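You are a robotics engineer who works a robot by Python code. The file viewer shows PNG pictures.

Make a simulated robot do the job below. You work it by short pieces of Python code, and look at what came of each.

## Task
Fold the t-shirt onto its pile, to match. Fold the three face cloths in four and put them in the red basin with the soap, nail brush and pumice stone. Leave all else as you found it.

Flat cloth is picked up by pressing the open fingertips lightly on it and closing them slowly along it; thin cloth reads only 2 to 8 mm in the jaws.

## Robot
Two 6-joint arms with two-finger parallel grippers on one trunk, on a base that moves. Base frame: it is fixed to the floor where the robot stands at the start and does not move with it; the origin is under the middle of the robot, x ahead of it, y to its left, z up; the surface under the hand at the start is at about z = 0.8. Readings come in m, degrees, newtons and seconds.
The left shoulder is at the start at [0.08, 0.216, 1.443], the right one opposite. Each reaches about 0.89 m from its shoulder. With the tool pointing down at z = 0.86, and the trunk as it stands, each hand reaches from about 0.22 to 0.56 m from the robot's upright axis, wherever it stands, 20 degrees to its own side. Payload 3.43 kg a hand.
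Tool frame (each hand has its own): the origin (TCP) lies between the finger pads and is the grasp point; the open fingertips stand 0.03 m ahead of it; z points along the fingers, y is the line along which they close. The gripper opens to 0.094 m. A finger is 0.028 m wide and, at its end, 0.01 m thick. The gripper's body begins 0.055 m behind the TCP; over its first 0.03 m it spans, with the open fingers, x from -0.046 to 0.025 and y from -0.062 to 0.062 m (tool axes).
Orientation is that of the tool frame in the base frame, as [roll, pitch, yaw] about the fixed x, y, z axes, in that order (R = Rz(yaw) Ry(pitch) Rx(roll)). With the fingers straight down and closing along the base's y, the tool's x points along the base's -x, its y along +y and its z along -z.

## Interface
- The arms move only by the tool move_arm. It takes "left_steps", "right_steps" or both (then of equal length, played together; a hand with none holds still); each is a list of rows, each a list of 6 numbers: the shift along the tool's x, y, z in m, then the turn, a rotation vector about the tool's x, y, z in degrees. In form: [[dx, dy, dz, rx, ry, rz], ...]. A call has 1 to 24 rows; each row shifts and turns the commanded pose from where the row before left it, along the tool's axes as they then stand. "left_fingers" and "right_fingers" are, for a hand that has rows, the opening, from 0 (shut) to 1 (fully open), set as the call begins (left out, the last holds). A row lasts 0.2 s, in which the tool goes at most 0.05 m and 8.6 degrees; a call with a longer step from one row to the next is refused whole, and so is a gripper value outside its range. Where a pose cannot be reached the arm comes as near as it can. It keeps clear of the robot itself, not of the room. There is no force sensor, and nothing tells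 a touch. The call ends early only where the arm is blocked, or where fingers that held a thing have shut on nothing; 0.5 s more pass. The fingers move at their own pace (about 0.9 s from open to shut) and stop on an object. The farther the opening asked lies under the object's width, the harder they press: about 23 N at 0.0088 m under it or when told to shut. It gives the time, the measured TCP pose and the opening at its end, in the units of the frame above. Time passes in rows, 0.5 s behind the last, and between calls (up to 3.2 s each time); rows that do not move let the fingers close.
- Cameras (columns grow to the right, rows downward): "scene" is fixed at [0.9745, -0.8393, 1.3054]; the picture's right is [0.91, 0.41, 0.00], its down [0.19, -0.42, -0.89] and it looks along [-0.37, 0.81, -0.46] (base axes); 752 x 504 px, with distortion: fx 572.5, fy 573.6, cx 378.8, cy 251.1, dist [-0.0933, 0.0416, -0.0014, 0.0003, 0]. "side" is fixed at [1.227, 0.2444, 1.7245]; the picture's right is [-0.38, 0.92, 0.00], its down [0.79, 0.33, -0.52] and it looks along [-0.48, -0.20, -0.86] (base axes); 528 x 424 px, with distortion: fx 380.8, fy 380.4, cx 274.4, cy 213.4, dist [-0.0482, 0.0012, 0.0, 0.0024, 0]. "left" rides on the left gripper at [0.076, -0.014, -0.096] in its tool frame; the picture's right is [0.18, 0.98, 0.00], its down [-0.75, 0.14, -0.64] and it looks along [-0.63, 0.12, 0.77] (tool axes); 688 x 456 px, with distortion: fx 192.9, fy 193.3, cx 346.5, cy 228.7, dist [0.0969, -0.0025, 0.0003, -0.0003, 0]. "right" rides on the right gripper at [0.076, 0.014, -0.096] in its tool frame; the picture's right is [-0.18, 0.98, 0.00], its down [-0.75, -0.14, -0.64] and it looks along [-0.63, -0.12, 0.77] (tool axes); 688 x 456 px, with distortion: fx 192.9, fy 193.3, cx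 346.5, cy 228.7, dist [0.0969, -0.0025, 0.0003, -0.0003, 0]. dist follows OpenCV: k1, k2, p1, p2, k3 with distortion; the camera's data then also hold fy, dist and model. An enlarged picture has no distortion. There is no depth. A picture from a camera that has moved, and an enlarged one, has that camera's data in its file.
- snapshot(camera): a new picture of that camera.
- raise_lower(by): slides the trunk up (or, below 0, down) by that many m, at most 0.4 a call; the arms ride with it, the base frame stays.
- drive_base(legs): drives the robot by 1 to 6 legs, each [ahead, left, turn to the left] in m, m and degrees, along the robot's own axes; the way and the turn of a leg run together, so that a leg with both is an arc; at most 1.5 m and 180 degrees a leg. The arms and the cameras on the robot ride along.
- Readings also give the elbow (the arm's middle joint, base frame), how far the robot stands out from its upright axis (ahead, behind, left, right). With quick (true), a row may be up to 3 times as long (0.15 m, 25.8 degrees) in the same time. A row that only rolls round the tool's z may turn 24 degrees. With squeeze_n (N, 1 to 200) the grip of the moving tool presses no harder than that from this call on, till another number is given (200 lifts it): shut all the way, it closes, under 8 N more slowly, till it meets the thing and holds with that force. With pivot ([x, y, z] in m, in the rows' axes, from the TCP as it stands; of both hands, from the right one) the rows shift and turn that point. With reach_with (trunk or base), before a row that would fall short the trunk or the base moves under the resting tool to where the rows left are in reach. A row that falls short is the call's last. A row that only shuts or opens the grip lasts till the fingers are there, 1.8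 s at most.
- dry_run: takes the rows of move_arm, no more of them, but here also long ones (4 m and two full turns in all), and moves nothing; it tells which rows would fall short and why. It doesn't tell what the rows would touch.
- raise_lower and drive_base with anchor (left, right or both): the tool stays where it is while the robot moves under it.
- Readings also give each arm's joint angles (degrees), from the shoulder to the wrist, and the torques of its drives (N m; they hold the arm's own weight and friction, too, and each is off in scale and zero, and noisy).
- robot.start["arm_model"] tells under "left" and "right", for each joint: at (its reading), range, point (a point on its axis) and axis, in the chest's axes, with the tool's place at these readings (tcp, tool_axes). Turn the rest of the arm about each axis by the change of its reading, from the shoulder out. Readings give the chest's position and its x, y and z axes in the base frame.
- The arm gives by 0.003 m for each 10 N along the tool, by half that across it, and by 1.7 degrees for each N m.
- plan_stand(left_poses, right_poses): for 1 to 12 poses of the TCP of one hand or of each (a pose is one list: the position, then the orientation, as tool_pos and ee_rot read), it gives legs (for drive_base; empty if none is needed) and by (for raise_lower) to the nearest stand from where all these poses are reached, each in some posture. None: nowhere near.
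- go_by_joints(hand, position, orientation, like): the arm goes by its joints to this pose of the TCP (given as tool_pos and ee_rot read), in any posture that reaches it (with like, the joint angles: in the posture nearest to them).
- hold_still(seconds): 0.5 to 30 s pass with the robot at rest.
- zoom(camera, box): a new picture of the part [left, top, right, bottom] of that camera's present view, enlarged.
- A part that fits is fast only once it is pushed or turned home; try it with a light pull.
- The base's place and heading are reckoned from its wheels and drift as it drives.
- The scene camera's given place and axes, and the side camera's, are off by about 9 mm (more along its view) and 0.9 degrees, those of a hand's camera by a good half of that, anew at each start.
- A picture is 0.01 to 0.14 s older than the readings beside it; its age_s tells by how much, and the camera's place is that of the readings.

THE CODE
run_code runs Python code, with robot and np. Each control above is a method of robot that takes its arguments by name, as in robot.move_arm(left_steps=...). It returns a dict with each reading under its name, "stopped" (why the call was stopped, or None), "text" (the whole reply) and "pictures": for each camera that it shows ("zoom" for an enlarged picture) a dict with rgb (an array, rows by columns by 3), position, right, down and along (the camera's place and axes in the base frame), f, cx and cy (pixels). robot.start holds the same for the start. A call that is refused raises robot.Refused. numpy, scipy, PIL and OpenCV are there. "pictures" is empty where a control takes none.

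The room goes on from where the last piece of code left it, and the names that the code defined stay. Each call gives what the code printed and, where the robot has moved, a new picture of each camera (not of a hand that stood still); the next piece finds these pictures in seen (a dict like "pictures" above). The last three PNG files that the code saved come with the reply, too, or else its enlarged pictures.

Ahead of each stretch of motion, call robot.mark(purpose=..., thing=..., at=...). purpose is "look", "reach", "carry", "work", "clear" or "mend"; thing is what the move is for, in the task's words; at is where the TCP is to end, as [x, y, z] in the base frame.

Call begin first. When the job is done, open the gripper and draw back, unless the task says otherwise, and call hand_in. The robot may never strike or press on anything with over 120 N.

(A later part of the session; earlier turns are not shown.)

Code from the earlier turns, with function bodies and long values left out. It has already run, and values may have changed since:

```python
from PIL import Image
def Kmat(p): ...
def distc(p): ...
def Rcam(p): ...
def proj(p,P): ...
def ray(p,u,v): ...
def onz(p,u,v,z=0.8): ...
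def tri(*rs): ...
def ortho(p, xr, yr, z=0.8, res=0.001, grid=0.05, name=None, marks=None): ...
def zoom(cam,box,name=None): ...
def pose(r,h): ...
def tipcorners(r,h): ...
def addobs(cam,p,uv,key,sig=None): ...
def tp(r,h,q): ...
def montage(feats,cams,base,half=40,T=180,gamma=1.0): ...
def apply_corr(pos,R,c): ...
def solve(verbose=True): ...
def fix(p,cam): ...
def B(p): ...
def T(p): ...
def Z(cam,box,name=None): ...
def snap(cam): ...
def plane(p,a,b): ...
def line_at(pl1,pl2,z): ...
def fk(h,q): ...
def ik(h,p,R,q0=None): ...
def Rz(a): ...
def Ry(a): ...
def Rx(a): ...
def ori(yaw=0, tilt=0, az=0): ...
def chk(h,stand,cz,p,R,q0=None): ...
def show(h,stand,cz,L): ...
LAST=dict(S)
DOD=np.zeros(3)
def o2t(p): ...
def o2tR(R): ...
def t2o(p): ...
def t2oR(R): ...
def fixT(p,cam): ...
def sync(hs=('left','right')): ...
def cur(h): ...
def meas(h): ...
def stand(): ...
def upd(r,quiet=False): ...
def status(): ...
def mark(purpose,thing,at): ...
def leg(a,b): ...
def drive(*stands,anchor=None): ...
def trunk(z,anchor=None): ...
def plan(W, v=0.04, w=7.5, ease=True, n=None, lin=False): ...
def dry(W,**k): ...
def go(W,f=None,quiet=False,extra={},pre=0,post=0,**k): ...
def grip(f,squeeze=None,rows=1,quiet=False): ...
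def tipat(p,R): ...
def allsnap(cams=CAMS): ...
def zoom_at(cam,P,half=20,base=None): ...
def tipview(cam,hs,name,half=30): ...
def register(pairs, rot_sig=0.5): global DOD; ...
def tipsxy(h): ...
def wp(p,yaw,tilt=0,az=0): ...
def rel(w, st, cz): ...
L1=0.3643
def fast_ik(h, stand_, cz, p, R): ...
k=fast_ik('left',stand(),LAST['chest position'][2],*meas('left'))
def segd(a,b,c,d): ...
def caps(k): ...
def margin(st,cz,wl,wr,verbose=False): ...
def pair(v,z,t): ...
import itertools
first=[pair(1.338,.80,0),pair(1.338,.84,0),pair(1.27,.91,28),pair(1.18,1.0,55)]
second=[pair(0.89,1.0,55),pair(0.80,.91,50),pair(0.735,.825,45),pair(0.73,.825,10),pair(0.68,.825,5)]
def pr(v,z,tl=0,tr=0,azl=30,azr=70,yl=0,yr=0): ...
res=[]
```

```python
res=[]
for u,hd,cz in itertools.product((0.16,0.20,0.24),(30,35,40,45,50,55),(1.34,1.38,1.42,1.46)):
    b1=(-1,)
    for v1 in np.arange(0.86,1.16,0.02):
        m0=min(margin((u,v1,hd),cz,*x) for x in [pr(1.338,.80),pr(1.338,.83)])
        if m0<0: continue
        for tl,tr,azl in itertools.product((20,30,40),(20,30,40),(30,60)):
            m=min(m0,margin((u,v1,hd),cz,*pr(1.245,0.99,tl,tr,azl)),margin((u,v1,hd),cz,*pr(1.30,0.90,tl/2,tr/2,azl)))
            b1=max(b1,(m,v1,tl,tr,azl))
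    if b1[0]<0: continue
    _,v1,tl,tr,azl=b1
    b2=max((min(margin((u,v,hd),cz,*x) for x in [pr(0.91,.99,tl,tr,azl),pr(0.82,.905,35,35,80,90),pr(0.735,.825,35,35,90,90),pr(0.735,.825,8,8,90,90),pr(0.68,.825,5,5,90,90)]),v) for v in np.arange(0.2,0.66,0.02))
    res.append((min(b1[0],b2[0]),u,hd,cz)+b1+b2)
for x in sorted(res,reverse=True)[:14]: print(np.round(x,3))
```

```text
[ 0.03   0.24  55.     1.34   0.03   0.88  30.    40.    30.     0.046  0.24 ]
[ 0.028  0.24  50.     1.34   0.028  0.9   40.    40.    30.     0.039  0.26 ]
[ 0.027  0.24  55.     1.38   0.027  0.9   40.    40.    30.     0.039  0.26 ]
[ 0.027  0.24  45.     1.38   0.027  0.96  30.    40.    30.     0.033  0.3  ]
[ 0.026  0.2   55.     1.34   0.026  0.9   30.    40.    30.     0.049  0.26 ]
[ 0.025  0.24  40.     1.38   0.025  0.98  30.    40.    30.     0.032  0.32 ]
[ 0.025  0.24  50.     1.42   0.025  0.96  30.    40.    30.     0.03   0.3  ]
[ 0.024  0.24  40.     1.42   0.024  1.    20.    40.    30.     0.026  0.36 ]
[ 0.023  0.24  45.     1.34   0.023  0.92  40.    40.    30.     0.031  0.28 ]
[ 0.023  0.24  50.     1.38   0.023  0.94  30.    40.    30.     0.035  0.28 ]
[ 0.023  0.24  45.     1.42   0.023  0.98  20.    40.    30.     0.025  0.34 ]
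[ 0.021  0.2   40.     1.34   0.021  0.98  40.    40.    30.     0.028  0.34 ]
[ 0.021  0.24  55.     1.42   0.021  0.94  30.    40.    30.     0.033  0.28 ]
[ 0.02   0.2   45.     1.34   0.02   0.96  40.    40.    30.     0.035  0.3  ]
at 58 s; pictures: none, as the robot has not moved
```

```python
mark('reach','t-shirt',(0.54,1.338,0.835))
drive((0.24,0.98,45))
l,r_=pr(1.335,0.86)
W={'left':[l],'right':[r_]}
r=dry(W)
if 'every row' in r['text']:
    go(W,f={'left':0.034,'right':0.034})
    V=allsnap()
    ortho(V['left'],(0.44,0.84),(1.15,1.47),z=0.806,name='a.png',res=0.0005,marks=tipsxy('left'))
    ortho(V['right'],(0.6,1.0),(1.15,1.47),z=0.806,name='b.png',res=0.0005,marks=tipsxy('right'))
```

```text
t=60.7 stand [ 0.237  0.979 45.264] chest z 1.419
  left [0.2253 1.3267 0.9592] off mm [0. 0. 0.] deg 0.0 grip 0.0263 q [  13.1  -31.5  141.4   -0.1 -107.9  -89. ] tq [ 0.13 -0.18  6.52 -0.08 -0.05  0.02] el [0.06 1.06 1.09]
  right [0.7232 1.1635 0.9546] off mm [0. 0. 0.] deg 0.0 grip 0.0242 q [   0.8    5.2  109.1    1.4 -109.5 -104.4] tq [ 1.12  9.78  8.07  0.02  0.05 -0.29] el [0.5  0.94 1.06]
21 rows: every row is in reach
t=65.4 stand [ 0.237  0.979 45.164] chest z 1.419
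  left [0.5376 1.3345 0.8895] off mm [ 0.6 -0.5 -0.5] deg 0.3 grip 0.0342 q [ -25.3   10.7   90.3   -0.2 -101.3  -19.9] tq [ 0.83 11.25  6.73  0.06  0.06 -0.01] el [0.24 1.22 1.07]
  right [0.767  1.3347 0.8903] off mm [-0.  -0.3  0.3] deg 0.2 grip 0.0342 q [ -9.3  34.4  54.1   0.  -88.6  54.5] tq [ 0.89 18.08  8.06  0.04 -0.16 -0.28] el [0.58 1.08 1.14]
at 65 s; pictures: scene, right, left, side, a.png, b.png
```

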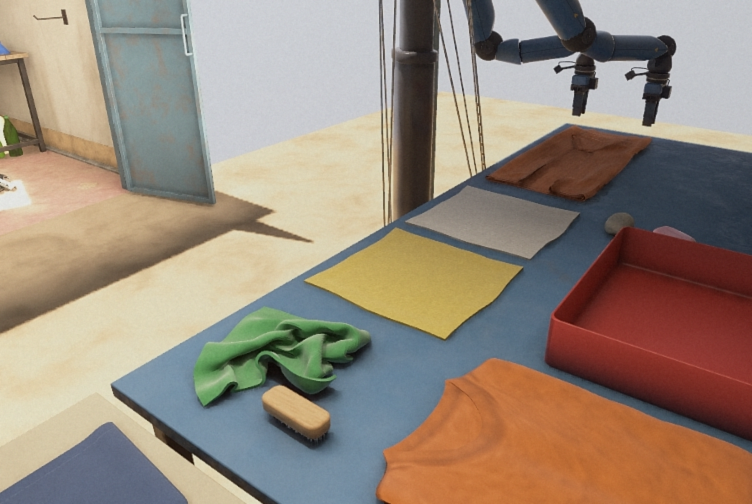

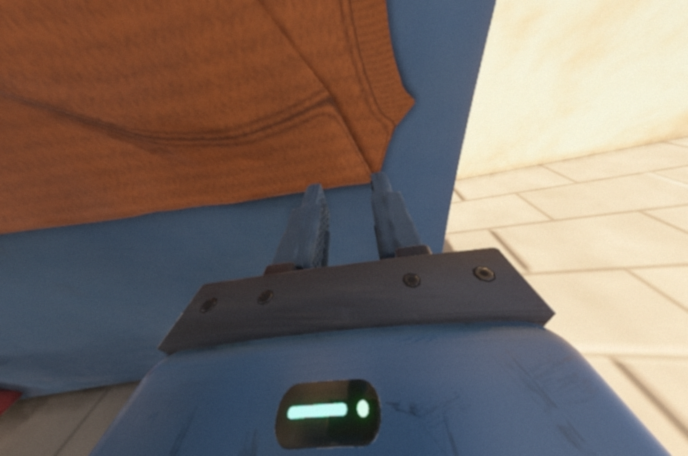

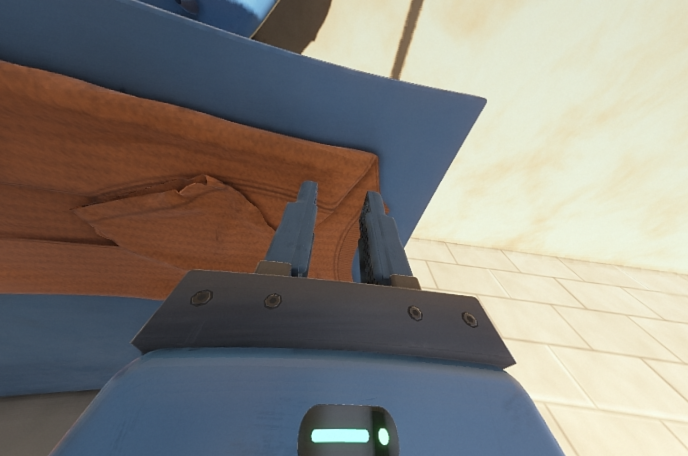

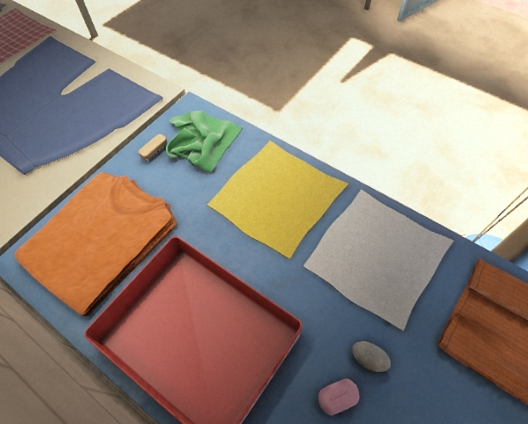

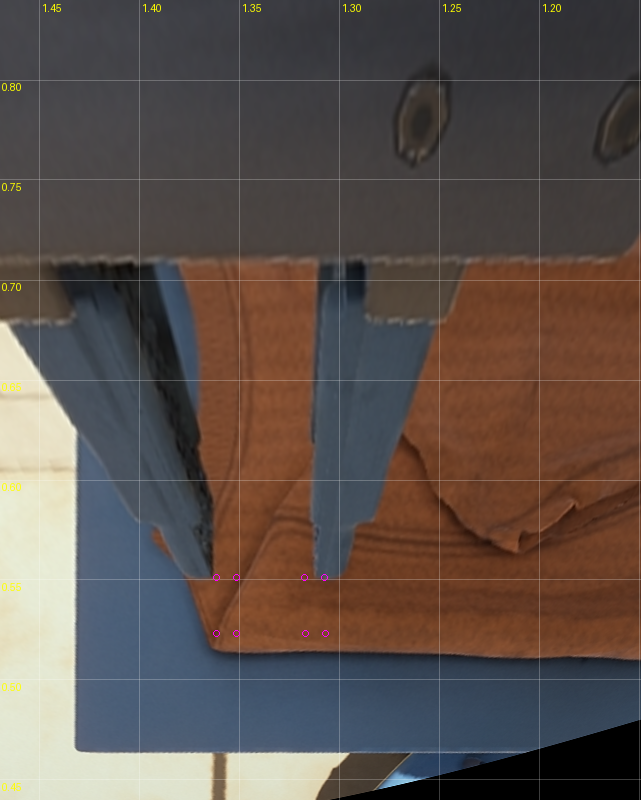

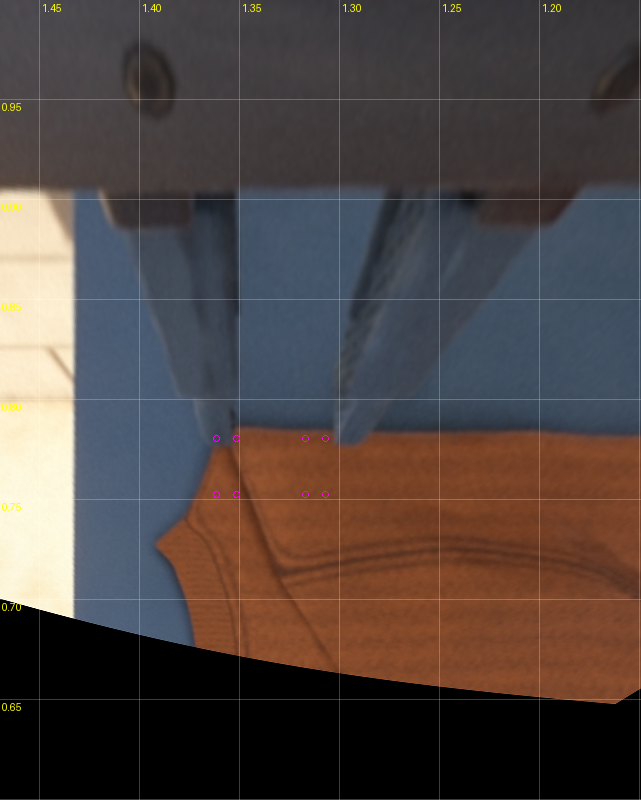

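```python
mark('reach','t-shirt',(0.534,1.342,0.831))
W={'left':[wp((0.534,1.342,0.816),0,3.5,-90),wp((0.534,1.342,0.801),0,3.5,-90)],'right':[wp((0.767,1.338,0.816),0,3.5,-90),wp((0.767,1.338,0.801),0,3.5,-90)]}
r=dry(W,v=0.018)
if 'every row' in r['text']:
    go(W,v=0.018)
    grip({'left':0,'right':0},squeeze=7.5)
    V=allsnap()
    a=zoom_at('left',meas('left')[0]-[0,0,0.02],half=50,base=V); Image.fromarray(a['rgb']).save('a.png')
    a=zoom_at('right',meas('right')[0]-[0,0,0.02],half=50,base=V); Image.fromarray(a['rgb']).save('b.png')
    zd=Z('side',[400,240,528,424]); ortho(zd,(0.45,0.9),(0.6,1.0),z=0.803,name='c.png',res=0.0006)
```

```text
5 rows: every row is in reach
t=66.8 stand [ 0.237  0.979 45.164] chest z 1.420
  left [0.5353 1.3427 0.8346] off mm [ 1.3 -1.1  3.7] deg 0.4 grip 0.0341 q [-22.4  11.7  78.9   3.1 -91.7 -22.6] tq [ 1.46  7.93  3.11 -0.18 -0.24 -0.03] el [0.24 1.23 1.07]
  right [0.7676 1.3391 0.8342] off mm [ 0.6 -0.7  3.3] deg 0.3 grip 0.0342 q [-10.3  46.8  19.6  -2.2 -69.2  56.3] tq [ 0.19 16.14  5.59 -0.02 -0.07 -0.22] el [0.61 1.12 1.2 ]
t=70.6 stand [ 0.237  0.979 45.164] chest z 1.419
  left [0.5342 1.3424 0.834 ] off mm [ 0.2 -1.4  3.1] deg 0.3 grip 0.004 q [-22.2  11.5  79.    3.5 -91.8 -22.8] tq [ 1.71  9.33  4.28 -0.33 -0.01  0.04] el [0.24 1.23 1.07]
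  right [0.7675 1.3402 0.8344] off mm [0.5 0.4 3.5] deg 0.3 grip 0.0091 q [-10.4  47.6  18.1  -2.4 -68.5  56.4] tq [ 0.13 15.93  4.55  0.06  0.   -0.19] el [0.61 1.13 1.2 ]
at 71 s; pictures: scene, right, left, side, a.png, b.png, c.png
```

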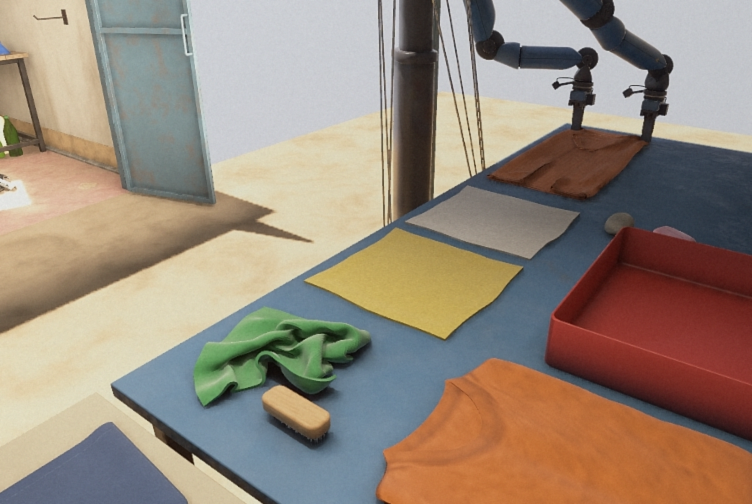

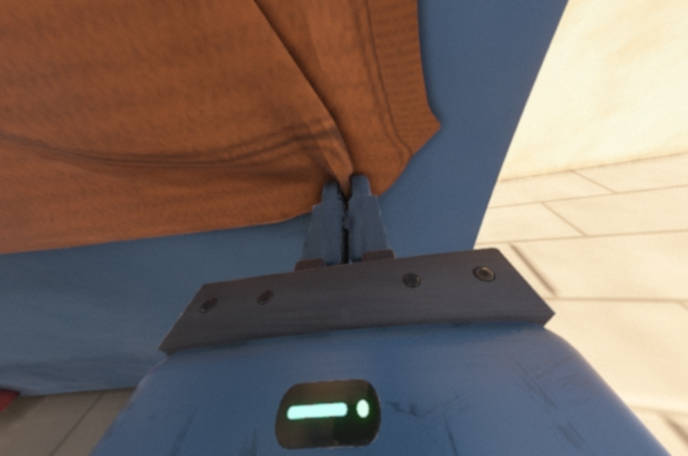

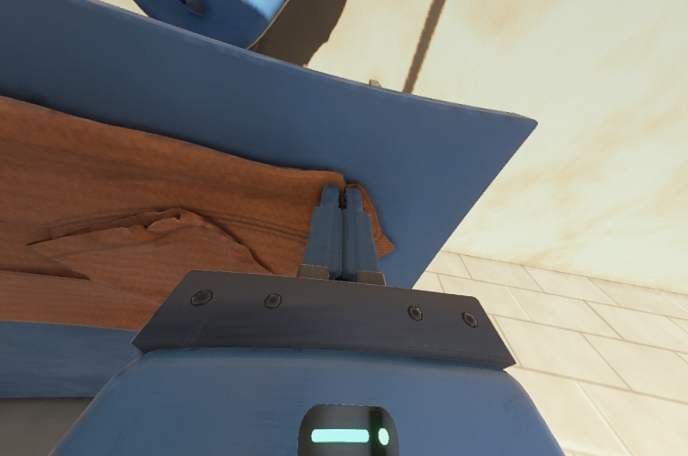

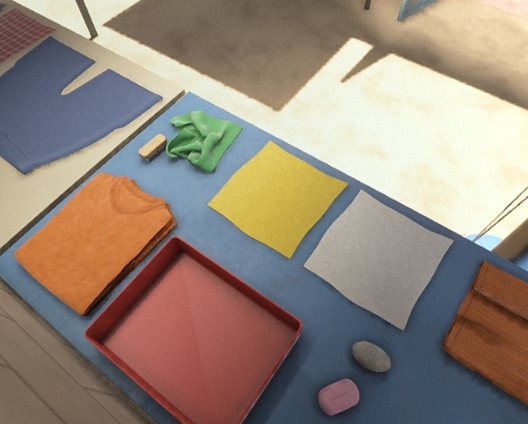

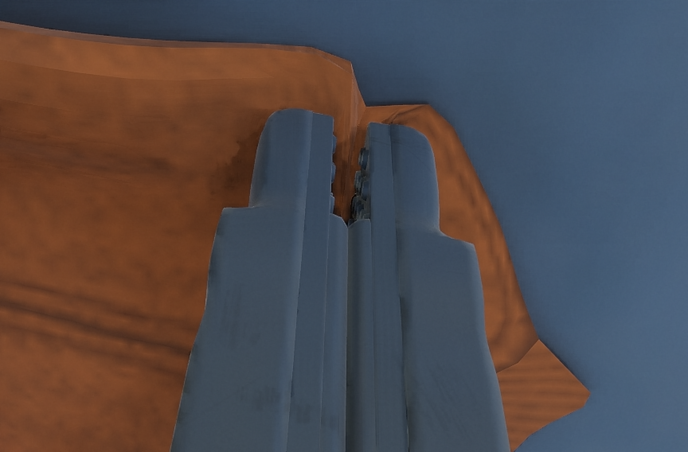

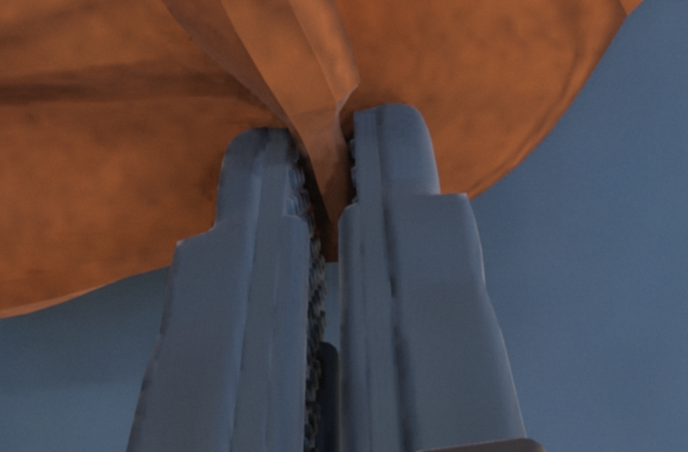

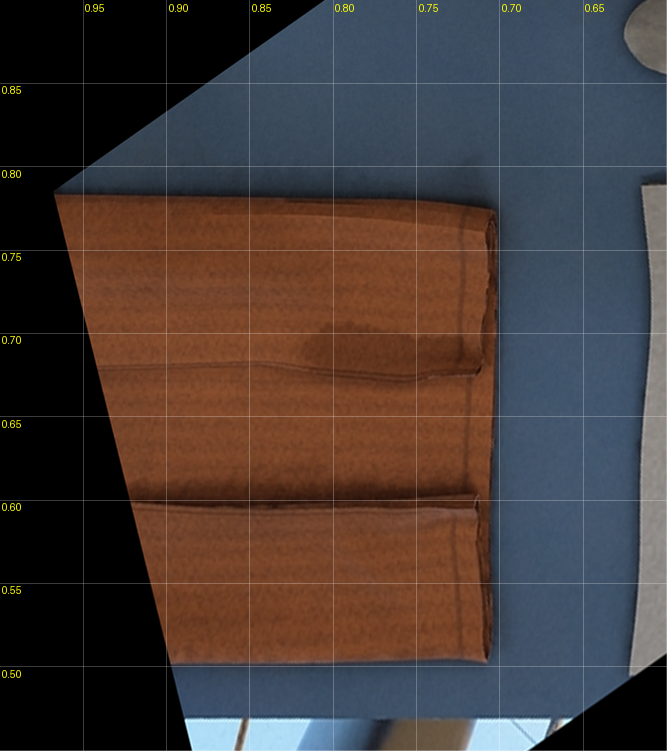

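```python
W={'left':[wp((0.534,1.335,0.83),0,0,30),wp((0.533,1.30,0.90),0,9,30),wp((0.532,1.243,0.99),0,21,30)],
   'right':[wp((0.767,1.331,0.83),0,3,70),wp((0.766,1.296,0.90),0,20,70),wp((0.765,1.239,0.99),0,40,70)]}
r=dry(W,v=0.035)
if 'every row' in r['text']:
    mark('work','t-shirt',W['left'][-1][0])
    go(W,v=0.035,extra={'squeeze_n':200})
    Z('scene',[470,30,680,215],'b.png')
    zd=Z('side',[400,240,528,424]); ortho(zd,(0.45,0.9),(0.6,1.0),z=0.803,name='c.png',res=0.0006)
```

```text
8 rows: every row is in reach
t=73.3 stand [ 0.237  0.979 45.164] chest z 1.419
  left [0.5232 1.2362 1.018 ] off mm [ 0.6 -1.5 -0. ] deg 0.3 grip 0.0031 q [ -43.5    0.2  124.9  -10.3 -106.5   -6.2] tq [ 1.5   8.8   6.18 -0.13  0.34 -0.05] el [0.18 1.19 1.06]
  right [0.759  1.2203 1.0132] off mm [ 0.6 -0.6  0.2] deg 0.2 grip 0.0053 q [  7.    0.6 116.7  20.  -82.5  41.9] tq [ 0.43  9.8   8.53  0.2   0.56 -0.21] el [0.48 0.91 1.06]
at 74 s; pictures: scene, right, left, side, b.png, c.png
```

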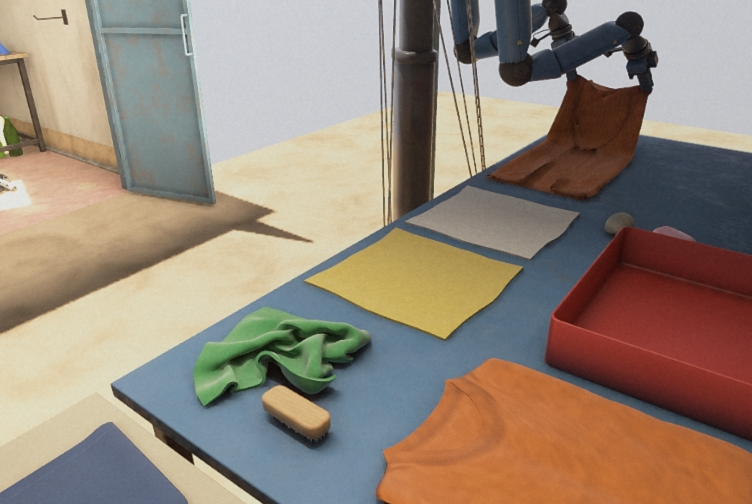

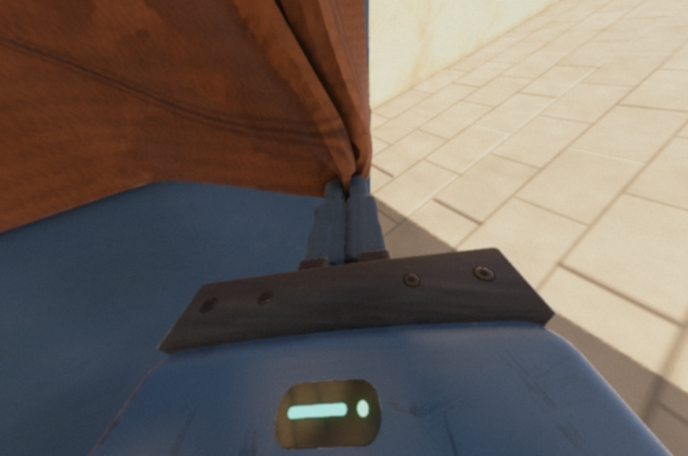

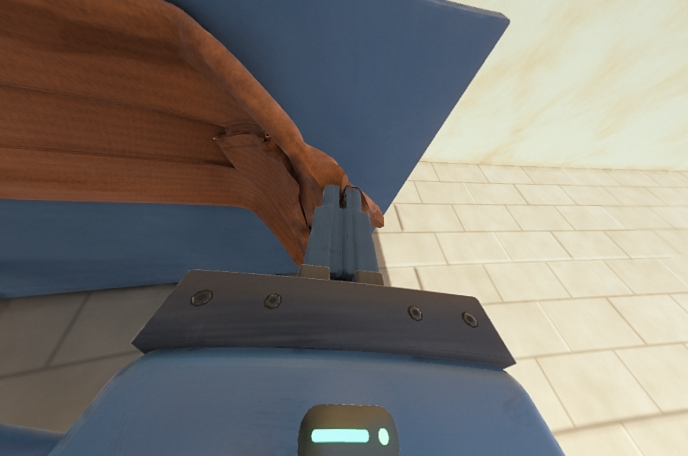

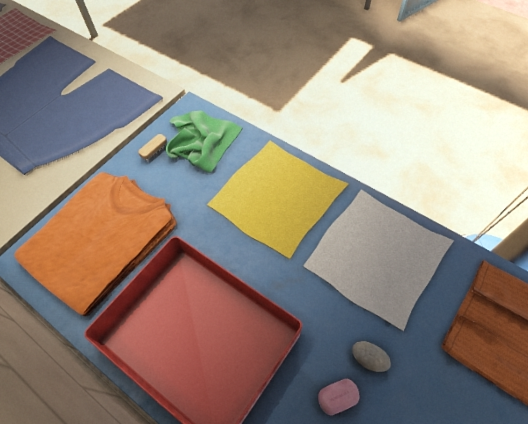

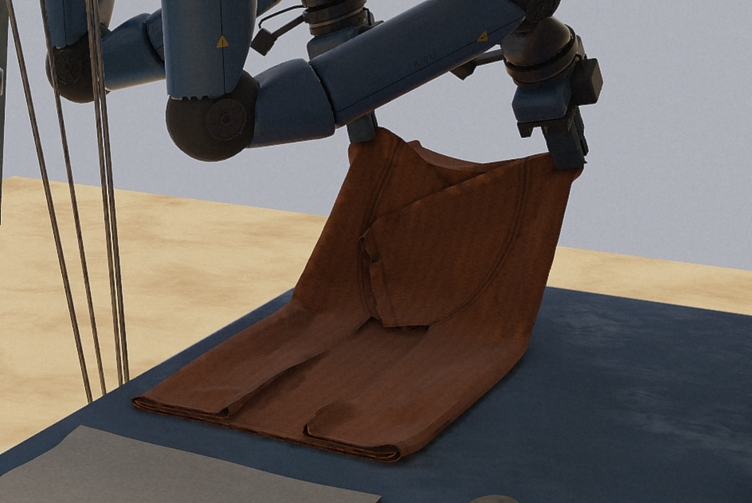

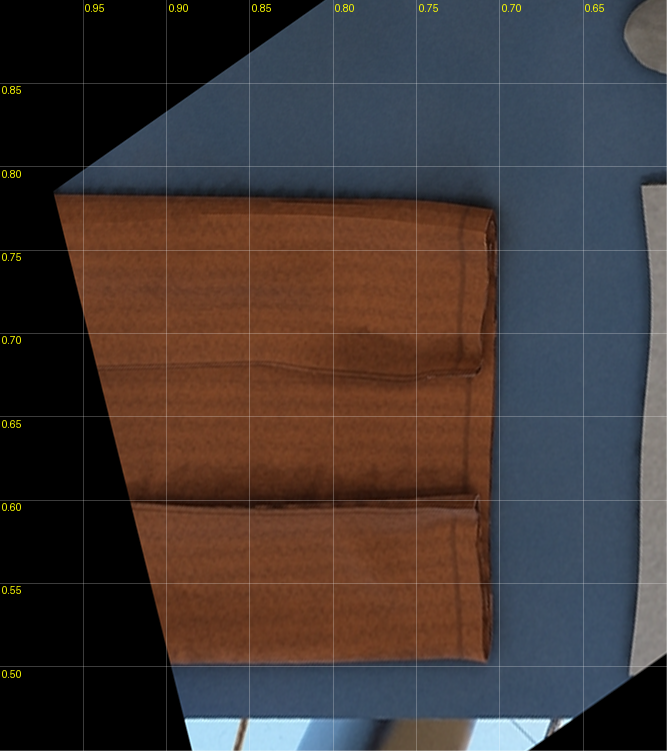

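```python
s=stand()
mark('work','t-shirt',cur('left')[0]+[-0.004,-0.37,0])
drive((s[0]-0.004,s[1]-0.37,s[2]))
Z('scene',[450,30,680,225],'b.png')
zd=Z('side',[400,240,528,424]); ortho(zd,(0.45,0.9),(0.6,1.0),z=0.803,name='c.png',res=0.0006)
V=allsnap()
ortho(V['left'],(0.44,0.9),(0.6,1.2),z=0.81,name='a.png',res=0.0008,marks=tipsxy('left'))
```

```text
t=77.0 stand [ 0.234  0.598 45.164] chest z 1.419
  left [0.5197 0.8576 1.017 ] off mm [0. 0. 0.] deg 0.0 grip 0.0032 q [ -43.4    0.2  124.9  -10.2 -106.4   -6.3] tq [ 0.89  8.49  6.4  -0.07  0.38 -0.03] el [0.18 0.81 1.06]
  right [0.7555 0.8412 1.0125] off mm [0. 0. 0.] deg 0.0 grip 0.0053 q [  6.9   0.7 116.7  20.  -82.5  41.9] tq [ 0.52  9.46  8.47  0.22  0.56 -0.18] el [0.48 0.53 1.06]
at 78 s; pictures: scene, right, left, side, b.png, c.png, a.png
```

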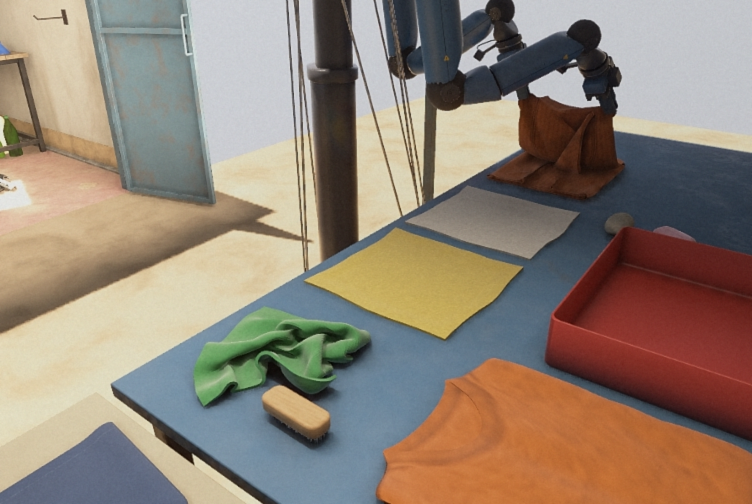

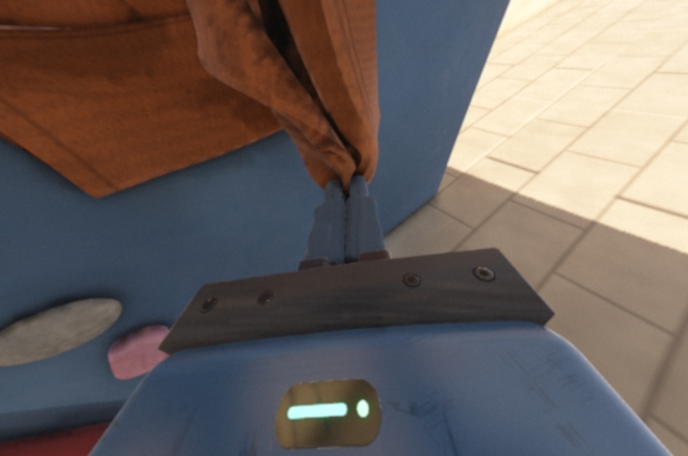

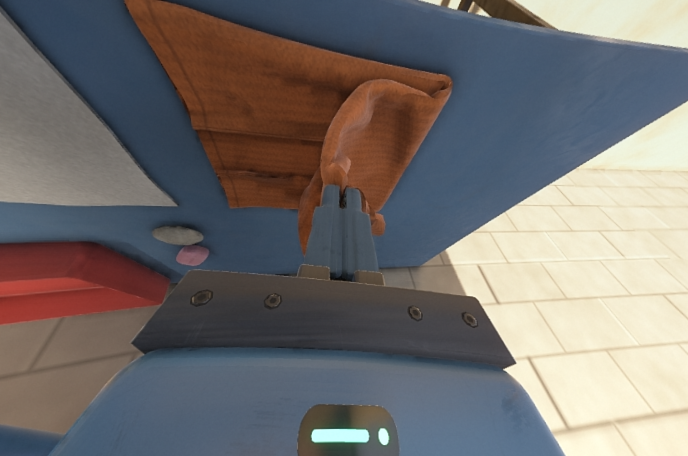

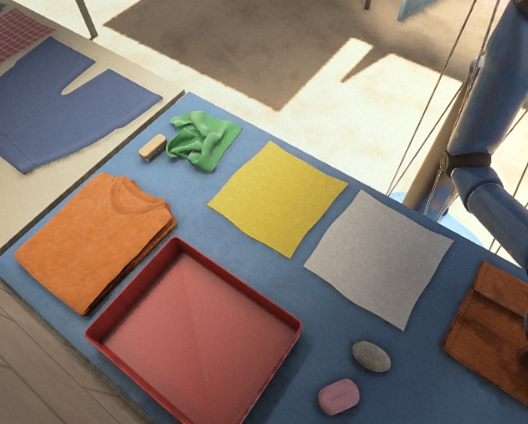

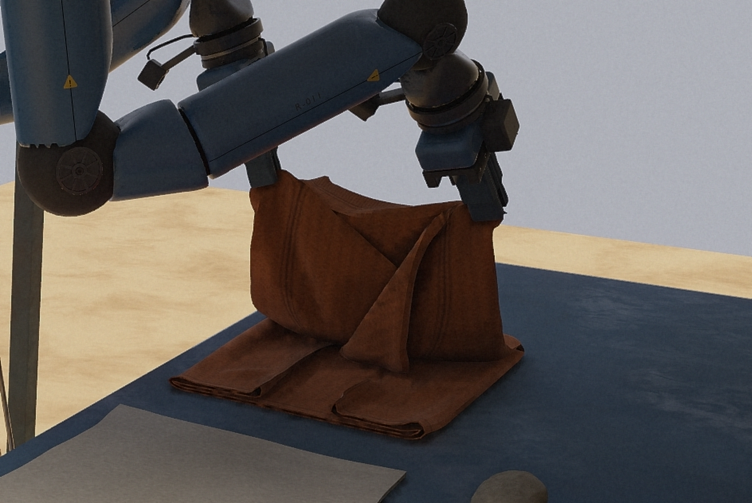

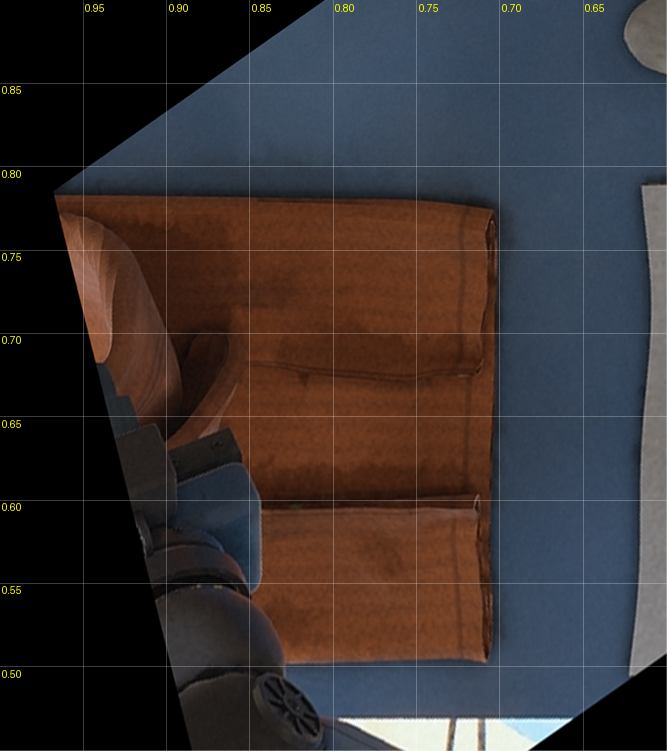

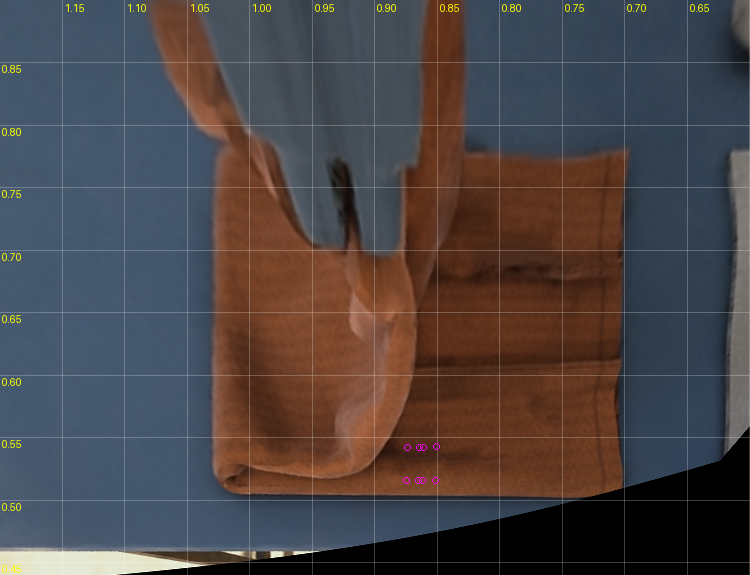

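```python
Z('scene',[500,80,640,205],'b.png')
s=stand(); cz=LAST['chest position'][2]
for tl,azl,tr in [(0,90,40),(10,90,40),(10,90,20),(15,60,40),(20,90,40),(20,90,0)]:
    a=wp((0.527,0.737,0.826),0,tl,azl); b=wp((0.760,0.733,0.826),0,tr,85)
    print(tl,azl,tr); margin(s,cz,a,b,True)
    W={'left':[wp((0.528,0.80,0.905),0,(tl+21)/2-3,(azl+30)/2),a],'right':[wp((0.761,0.796,0.905),0,(tr+40)/2,78),b]}
    dry(W,v=0.03)
print('brush end'); margin(s,cz,wp((0.527,0.68,0.826),0,0,90),wp((0.76,0.68,0.826),0,0,90),True)
```

```text
0 90 40
lbody 0.001 {'left': [-55, 6, 90, 96], 'right': [30, -6, 94, 76]} 0.087
8 rows: every row is in reach
10 90 40
lbody -0.009 {'left': [-61, 8, 88, 98], 'right': [30, -6, 94, 76]} 0.064
8 rows: left hand would fall short: row 6, 7, 8 (row 6: the arm would meet the robot's body; short by 0.02 m and 1.0 degrees; no clear posture reaches the last pose from here; it does with the base -0.1 m ahead and 0.0 to the left; it does with the tool turned by [-15.0, 3.0, 0.0] degrees about the base axes; with reach_with the robot looks for a place from which the rows are in reach)
10 90 20
lbody -0.009 {'left': [-61, 8, 88, 98], 'right': [19, -2, 97, 85]} 0.034
8 rows: left hand would fall short: row 6, 7, 8 (row 6: the arm would meet the robot's body; short by 0.02 m and 1.0 degrees; no clear posture reaches the last pose from here; it does with the base -0.1 m ahead and 0.0 to the left; it does with the tool turned by [-15.0, 3.0, 0.0] degrees about the base axes; with reach_with the robot looks for a place from which the rows are in reach)
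15 60 40
lbody -0.018 {'left': [-64, 4, 92, 92], 'right': [30, -6, 94, 76]} 0.06
8 rows: left hand would fall short: row 6, 7, 8 (row 6: the arm would meet the robot's body; short by 0.022 m and 1.0 degrees; no clear posture reaches the last pose from here; it does with the base -0.1 m ahead and 0.0 to the left; it does with the tool turned by [-14.0, 3.0, -2.0] degrees about the base axes; with reach_with the robot looks for a place from which the rows are in reach)
20 90 40
lbody -0.022 {'left': [-66, 10, 83, 100], 'right': [30, -6, 94, 76]} 0.024
8 rows: left hand would fall short: row 5, 6, 7, 8 (row 5: the arm would meet the robot's body; short by 0.027 m and 3.0 degrees; no clear posture reaches the last pose from here; it does with the base -0.1 m ahead and 0.0 to the left; it does with the tool turned by [-29.0, 6.0, 0.0] degrees about the base axes; with reach_with the robot looks for a place from which the rows are in reach)
20 90 0
arms -0.027 {'left': [-66, 10, 83, 100], 'right': [9, 6, 91, 96]} -0.027
8 rows: left hand would fall short: row 5, 6, 7, 8 (row 5: the arm would meet the robot's body; short by 0.027 m and 3.0 degrees; no clear posture reaches the last pose from here; it does with the base -0.1 m ahead and 0.0 to the left; it does with the tool turned by [-29.0, 6.0, 0.0] degrees about the base axes; with reach_with the robot looks for a place from which the rows are in reach)
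brush end
lbody -0.014 {'left': [-63, 8, 87, 96], 'right': [16, 1, 96, 97]} 0.01
at 78 s; pictures: scene, side, b.png
```

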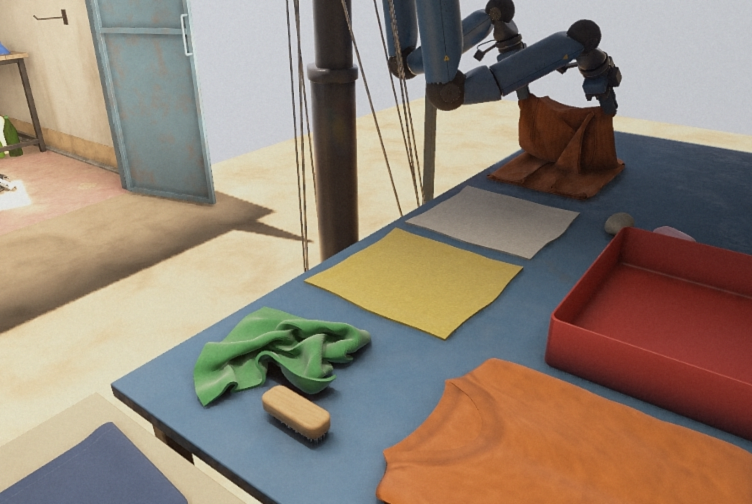

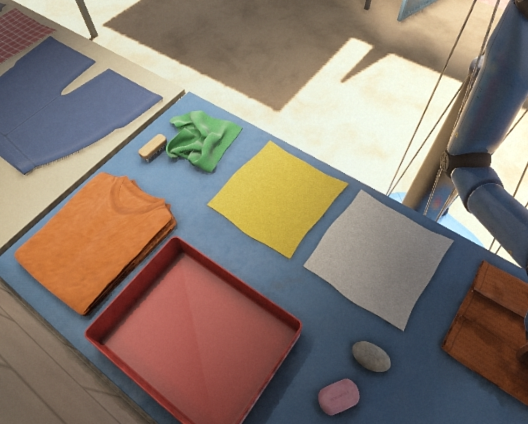

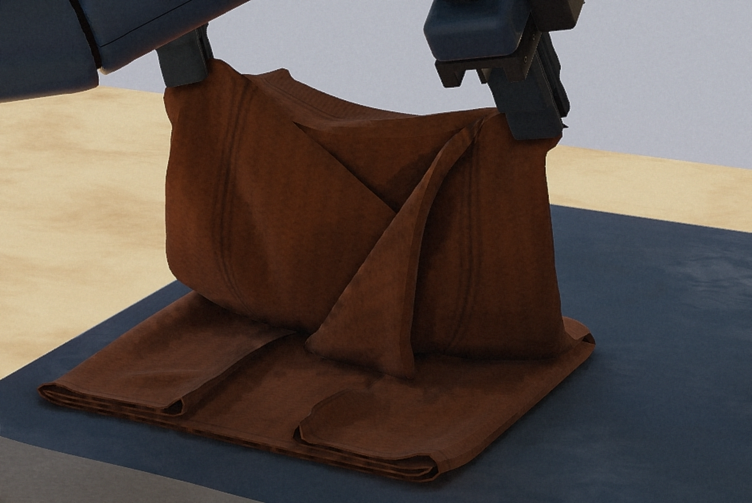

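```python
def pr2(v,z,t,azl=90,azr=90): return wp((0.527,v,z),0,t,azl),wp((0.760,v-0.004,z),0,t,azr)
res=[]
now=(cur('left'),cur('right'))
for u,v,hd in itertools.product((0.14,0.17,0.20,0.23),np.arange(0.26,0.62,0.03),(25,30,35,40,45,50)):
    st=(u,v,hd)
    m=min(margin(st,cz,*x) for x in [now,pr2(0.80,0.905,45,75),pr2(0.737,0.826,55),pr2(0.74,0.826,8),pr2(0.66,0.826,5)])
    res.append((m,u,v,hd))
for x in sorted(res,reverse=True)[:14]: print(np.round(x,3))
```

```text
[ 0.022  0.23   0.44  25.   ]
[ 0.02  0.23  0.41 30.  ]
[ 0.018  0.23   0.38  35.   ]
[ 0.017  0.23   0.35  40.   ]
[ 0.016  0.14   0.41  45.   ]
[ 0.016  0.2    0.32  50.   ]
[ 0.015  0.17   0.35  50.   ]
[ 0.015  0.23   0.47  25.   ]
[ 0.014  0.23   0.44  30.   ]
[ 0.012  0.23   0.41  35.   ]
[ 0.012  0.14   0.38  50.   ]
[ 0.012  0.2    0.35  45.   ]
[ 0.011  0.23   0.32  50.   ]
[ 0.011  0.23   0.38  40.   ]
at 78 s; pictures: none, as the robot has not moved
```

```python
mark('work','t-shirt',tipat((0.527,0.737,0.826),ori(0,55,90)))
before={h:cur(h) for h in('left','right')}
drive((0.225,0.43,27),anchor='both')
for h in before: print(h,(cur(h)[0]-before[h][0])*1000)
a=pr2(0.80,0.905,45,75); b=pr2(0.737,0.828,55)
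W={'left':[a[0],b[0]],'right':[a[1],b[1]]}
r=dry(W,v=0.03)
V=allsnap()
ortho(V['left'],(0.44,0.9),(0.6,1.2),z=0.81,name='a.png',res=0.0008,marks=tipsxy('left'))
tipview('scene',['left','right'],'c.png')
```

```text
t=81.7 stand [ 0.233  0.43  26.664] chest z 1.419
  left [0.524  0.8507 1.017 ] off mm [0. 0. 0.] deg 0.0 grip 0.0031 q [   4.5   -2.4  127.7    0.4 -104.5  -31.4] tq [ 0.62  8.26  6.21 -0.04  0.43 -0.05] el [0.22 0.67 1.06]
  right [0.7597 0.8334 1.0123] off mm [0. 0. 0.] deg 0.0 grip 0.0053 q [-27.3  31.9  71.5  11.1 -64.9  53.1] tq [ 0.7  18.33  9.27  0.2   0.72 -0.26] el [0.53 0.45 1.13]
left [ 4.3504 -6.8318  0.    ]
right [ 4.1507 -7.7963 -0.2   ]
9 rows: every row is in reach
at 82 s; pictures: scene, right, left, side, a.png, c.png
```

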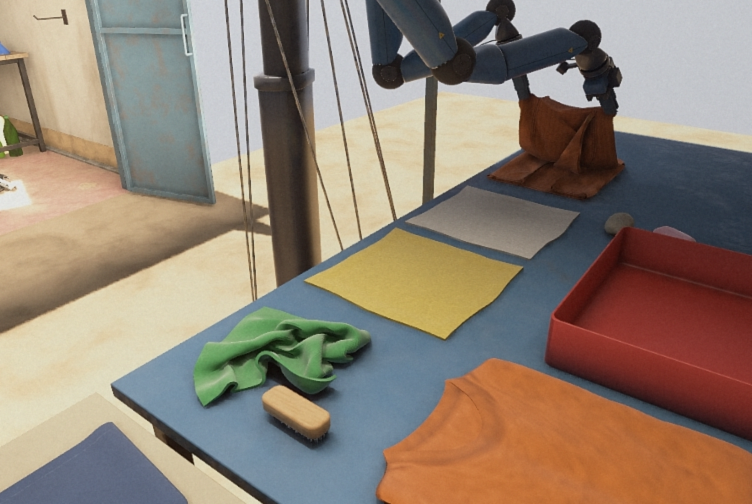

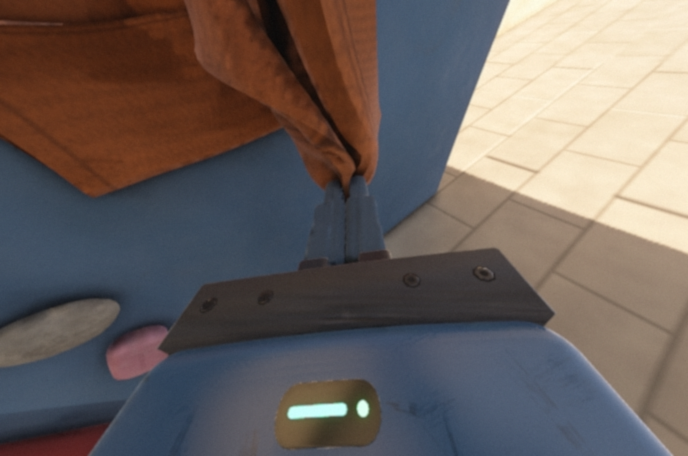

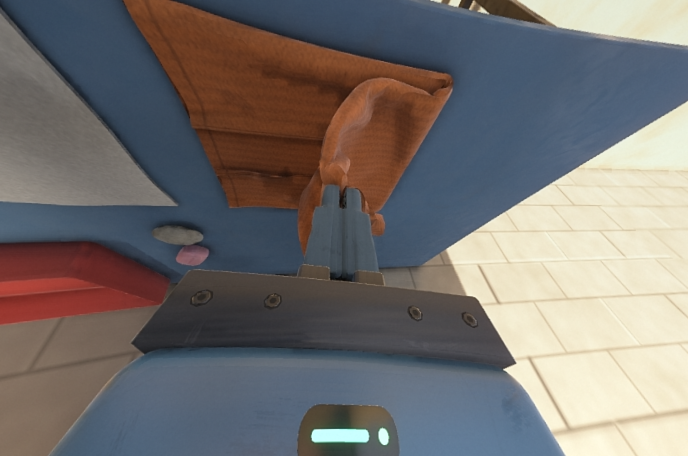

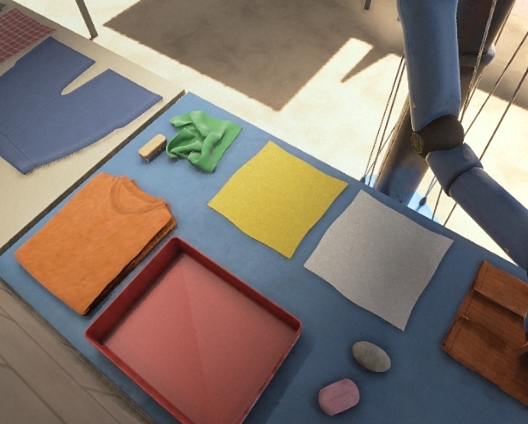

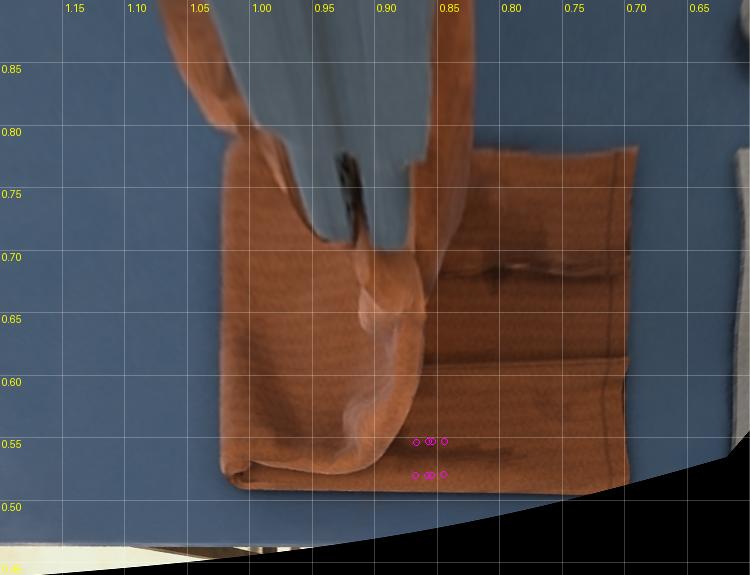

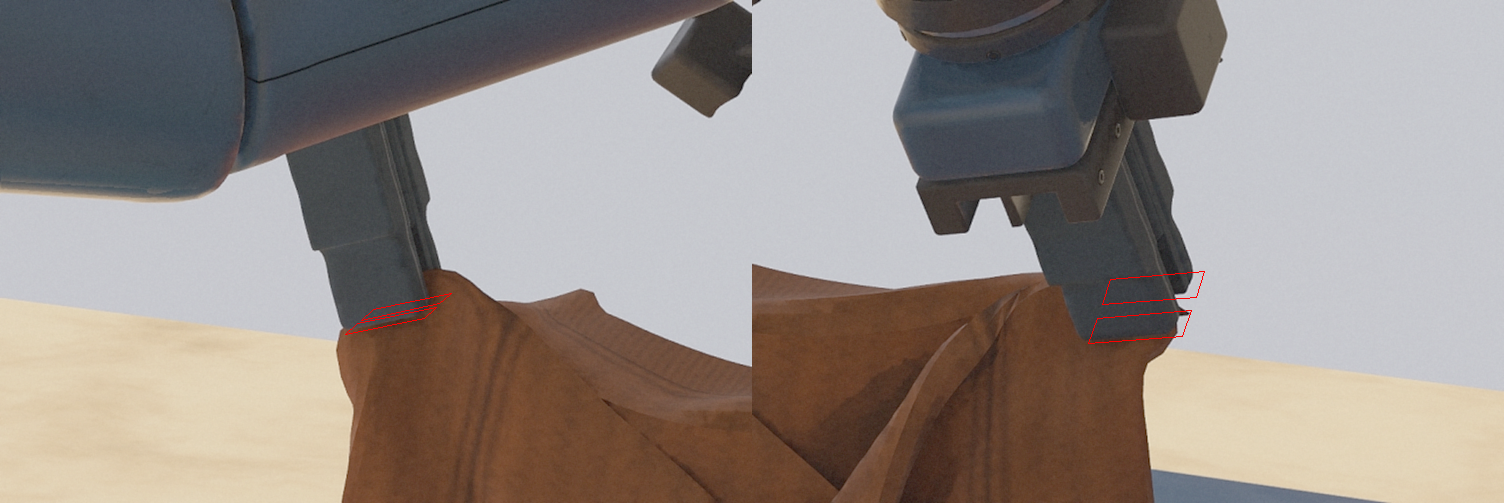

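```python
DOD[:2]+=[-0.003,0.0065]
a=pr2(0.80,0.905,45,75); b=pr2(0.735,0.828,55)
W={'left':[a[0],b[0]],'right':[a[1],b[1]]}
r=dry(W,v=0.03)
if 'every row' in r['text']:
    go(W,v=0.03)
    V=allsnap()
    ortho(V['left'],(0.44,0.9),(0.6,1.2),z=0.815,name='a.png',res=0.0008,marks=tipsxy('left'))
    Z('side',[400,230,528,424],'b.png')
    Z('scene',[470,120,640,225],'c.png')
```

```text
10 rows: every row is in reach
t=84.3 stand [ 0.23   0.436 26.664] chest z 1.419
  left [0.5269 0.7098 0.8455] off mm [-0.1 -0.6  0.3] deg 0.2 grip 0.003 q [ -47.     1.1   78.5  -51.1 -100.    20.6] tq [ 1.14  7.59  5.67 -0.76 -0.35 -0.1 ] el [0.24 0.65 1.06]
  right [0.7607 0.7063 0.8452] off mm [ 0.7 -0.1 -0. ] deg 0.2 grip 0.0051 q [ -8.5  19.8  53.2  58.7 -51.7   5.4] tq [ 0.32 15.01  8.25  0.64 -0.09 -0.18] el [0.52 0.37 1.09]
at 85 s; pictures: scene, right, left, side, a.png, b.png, c.png
```

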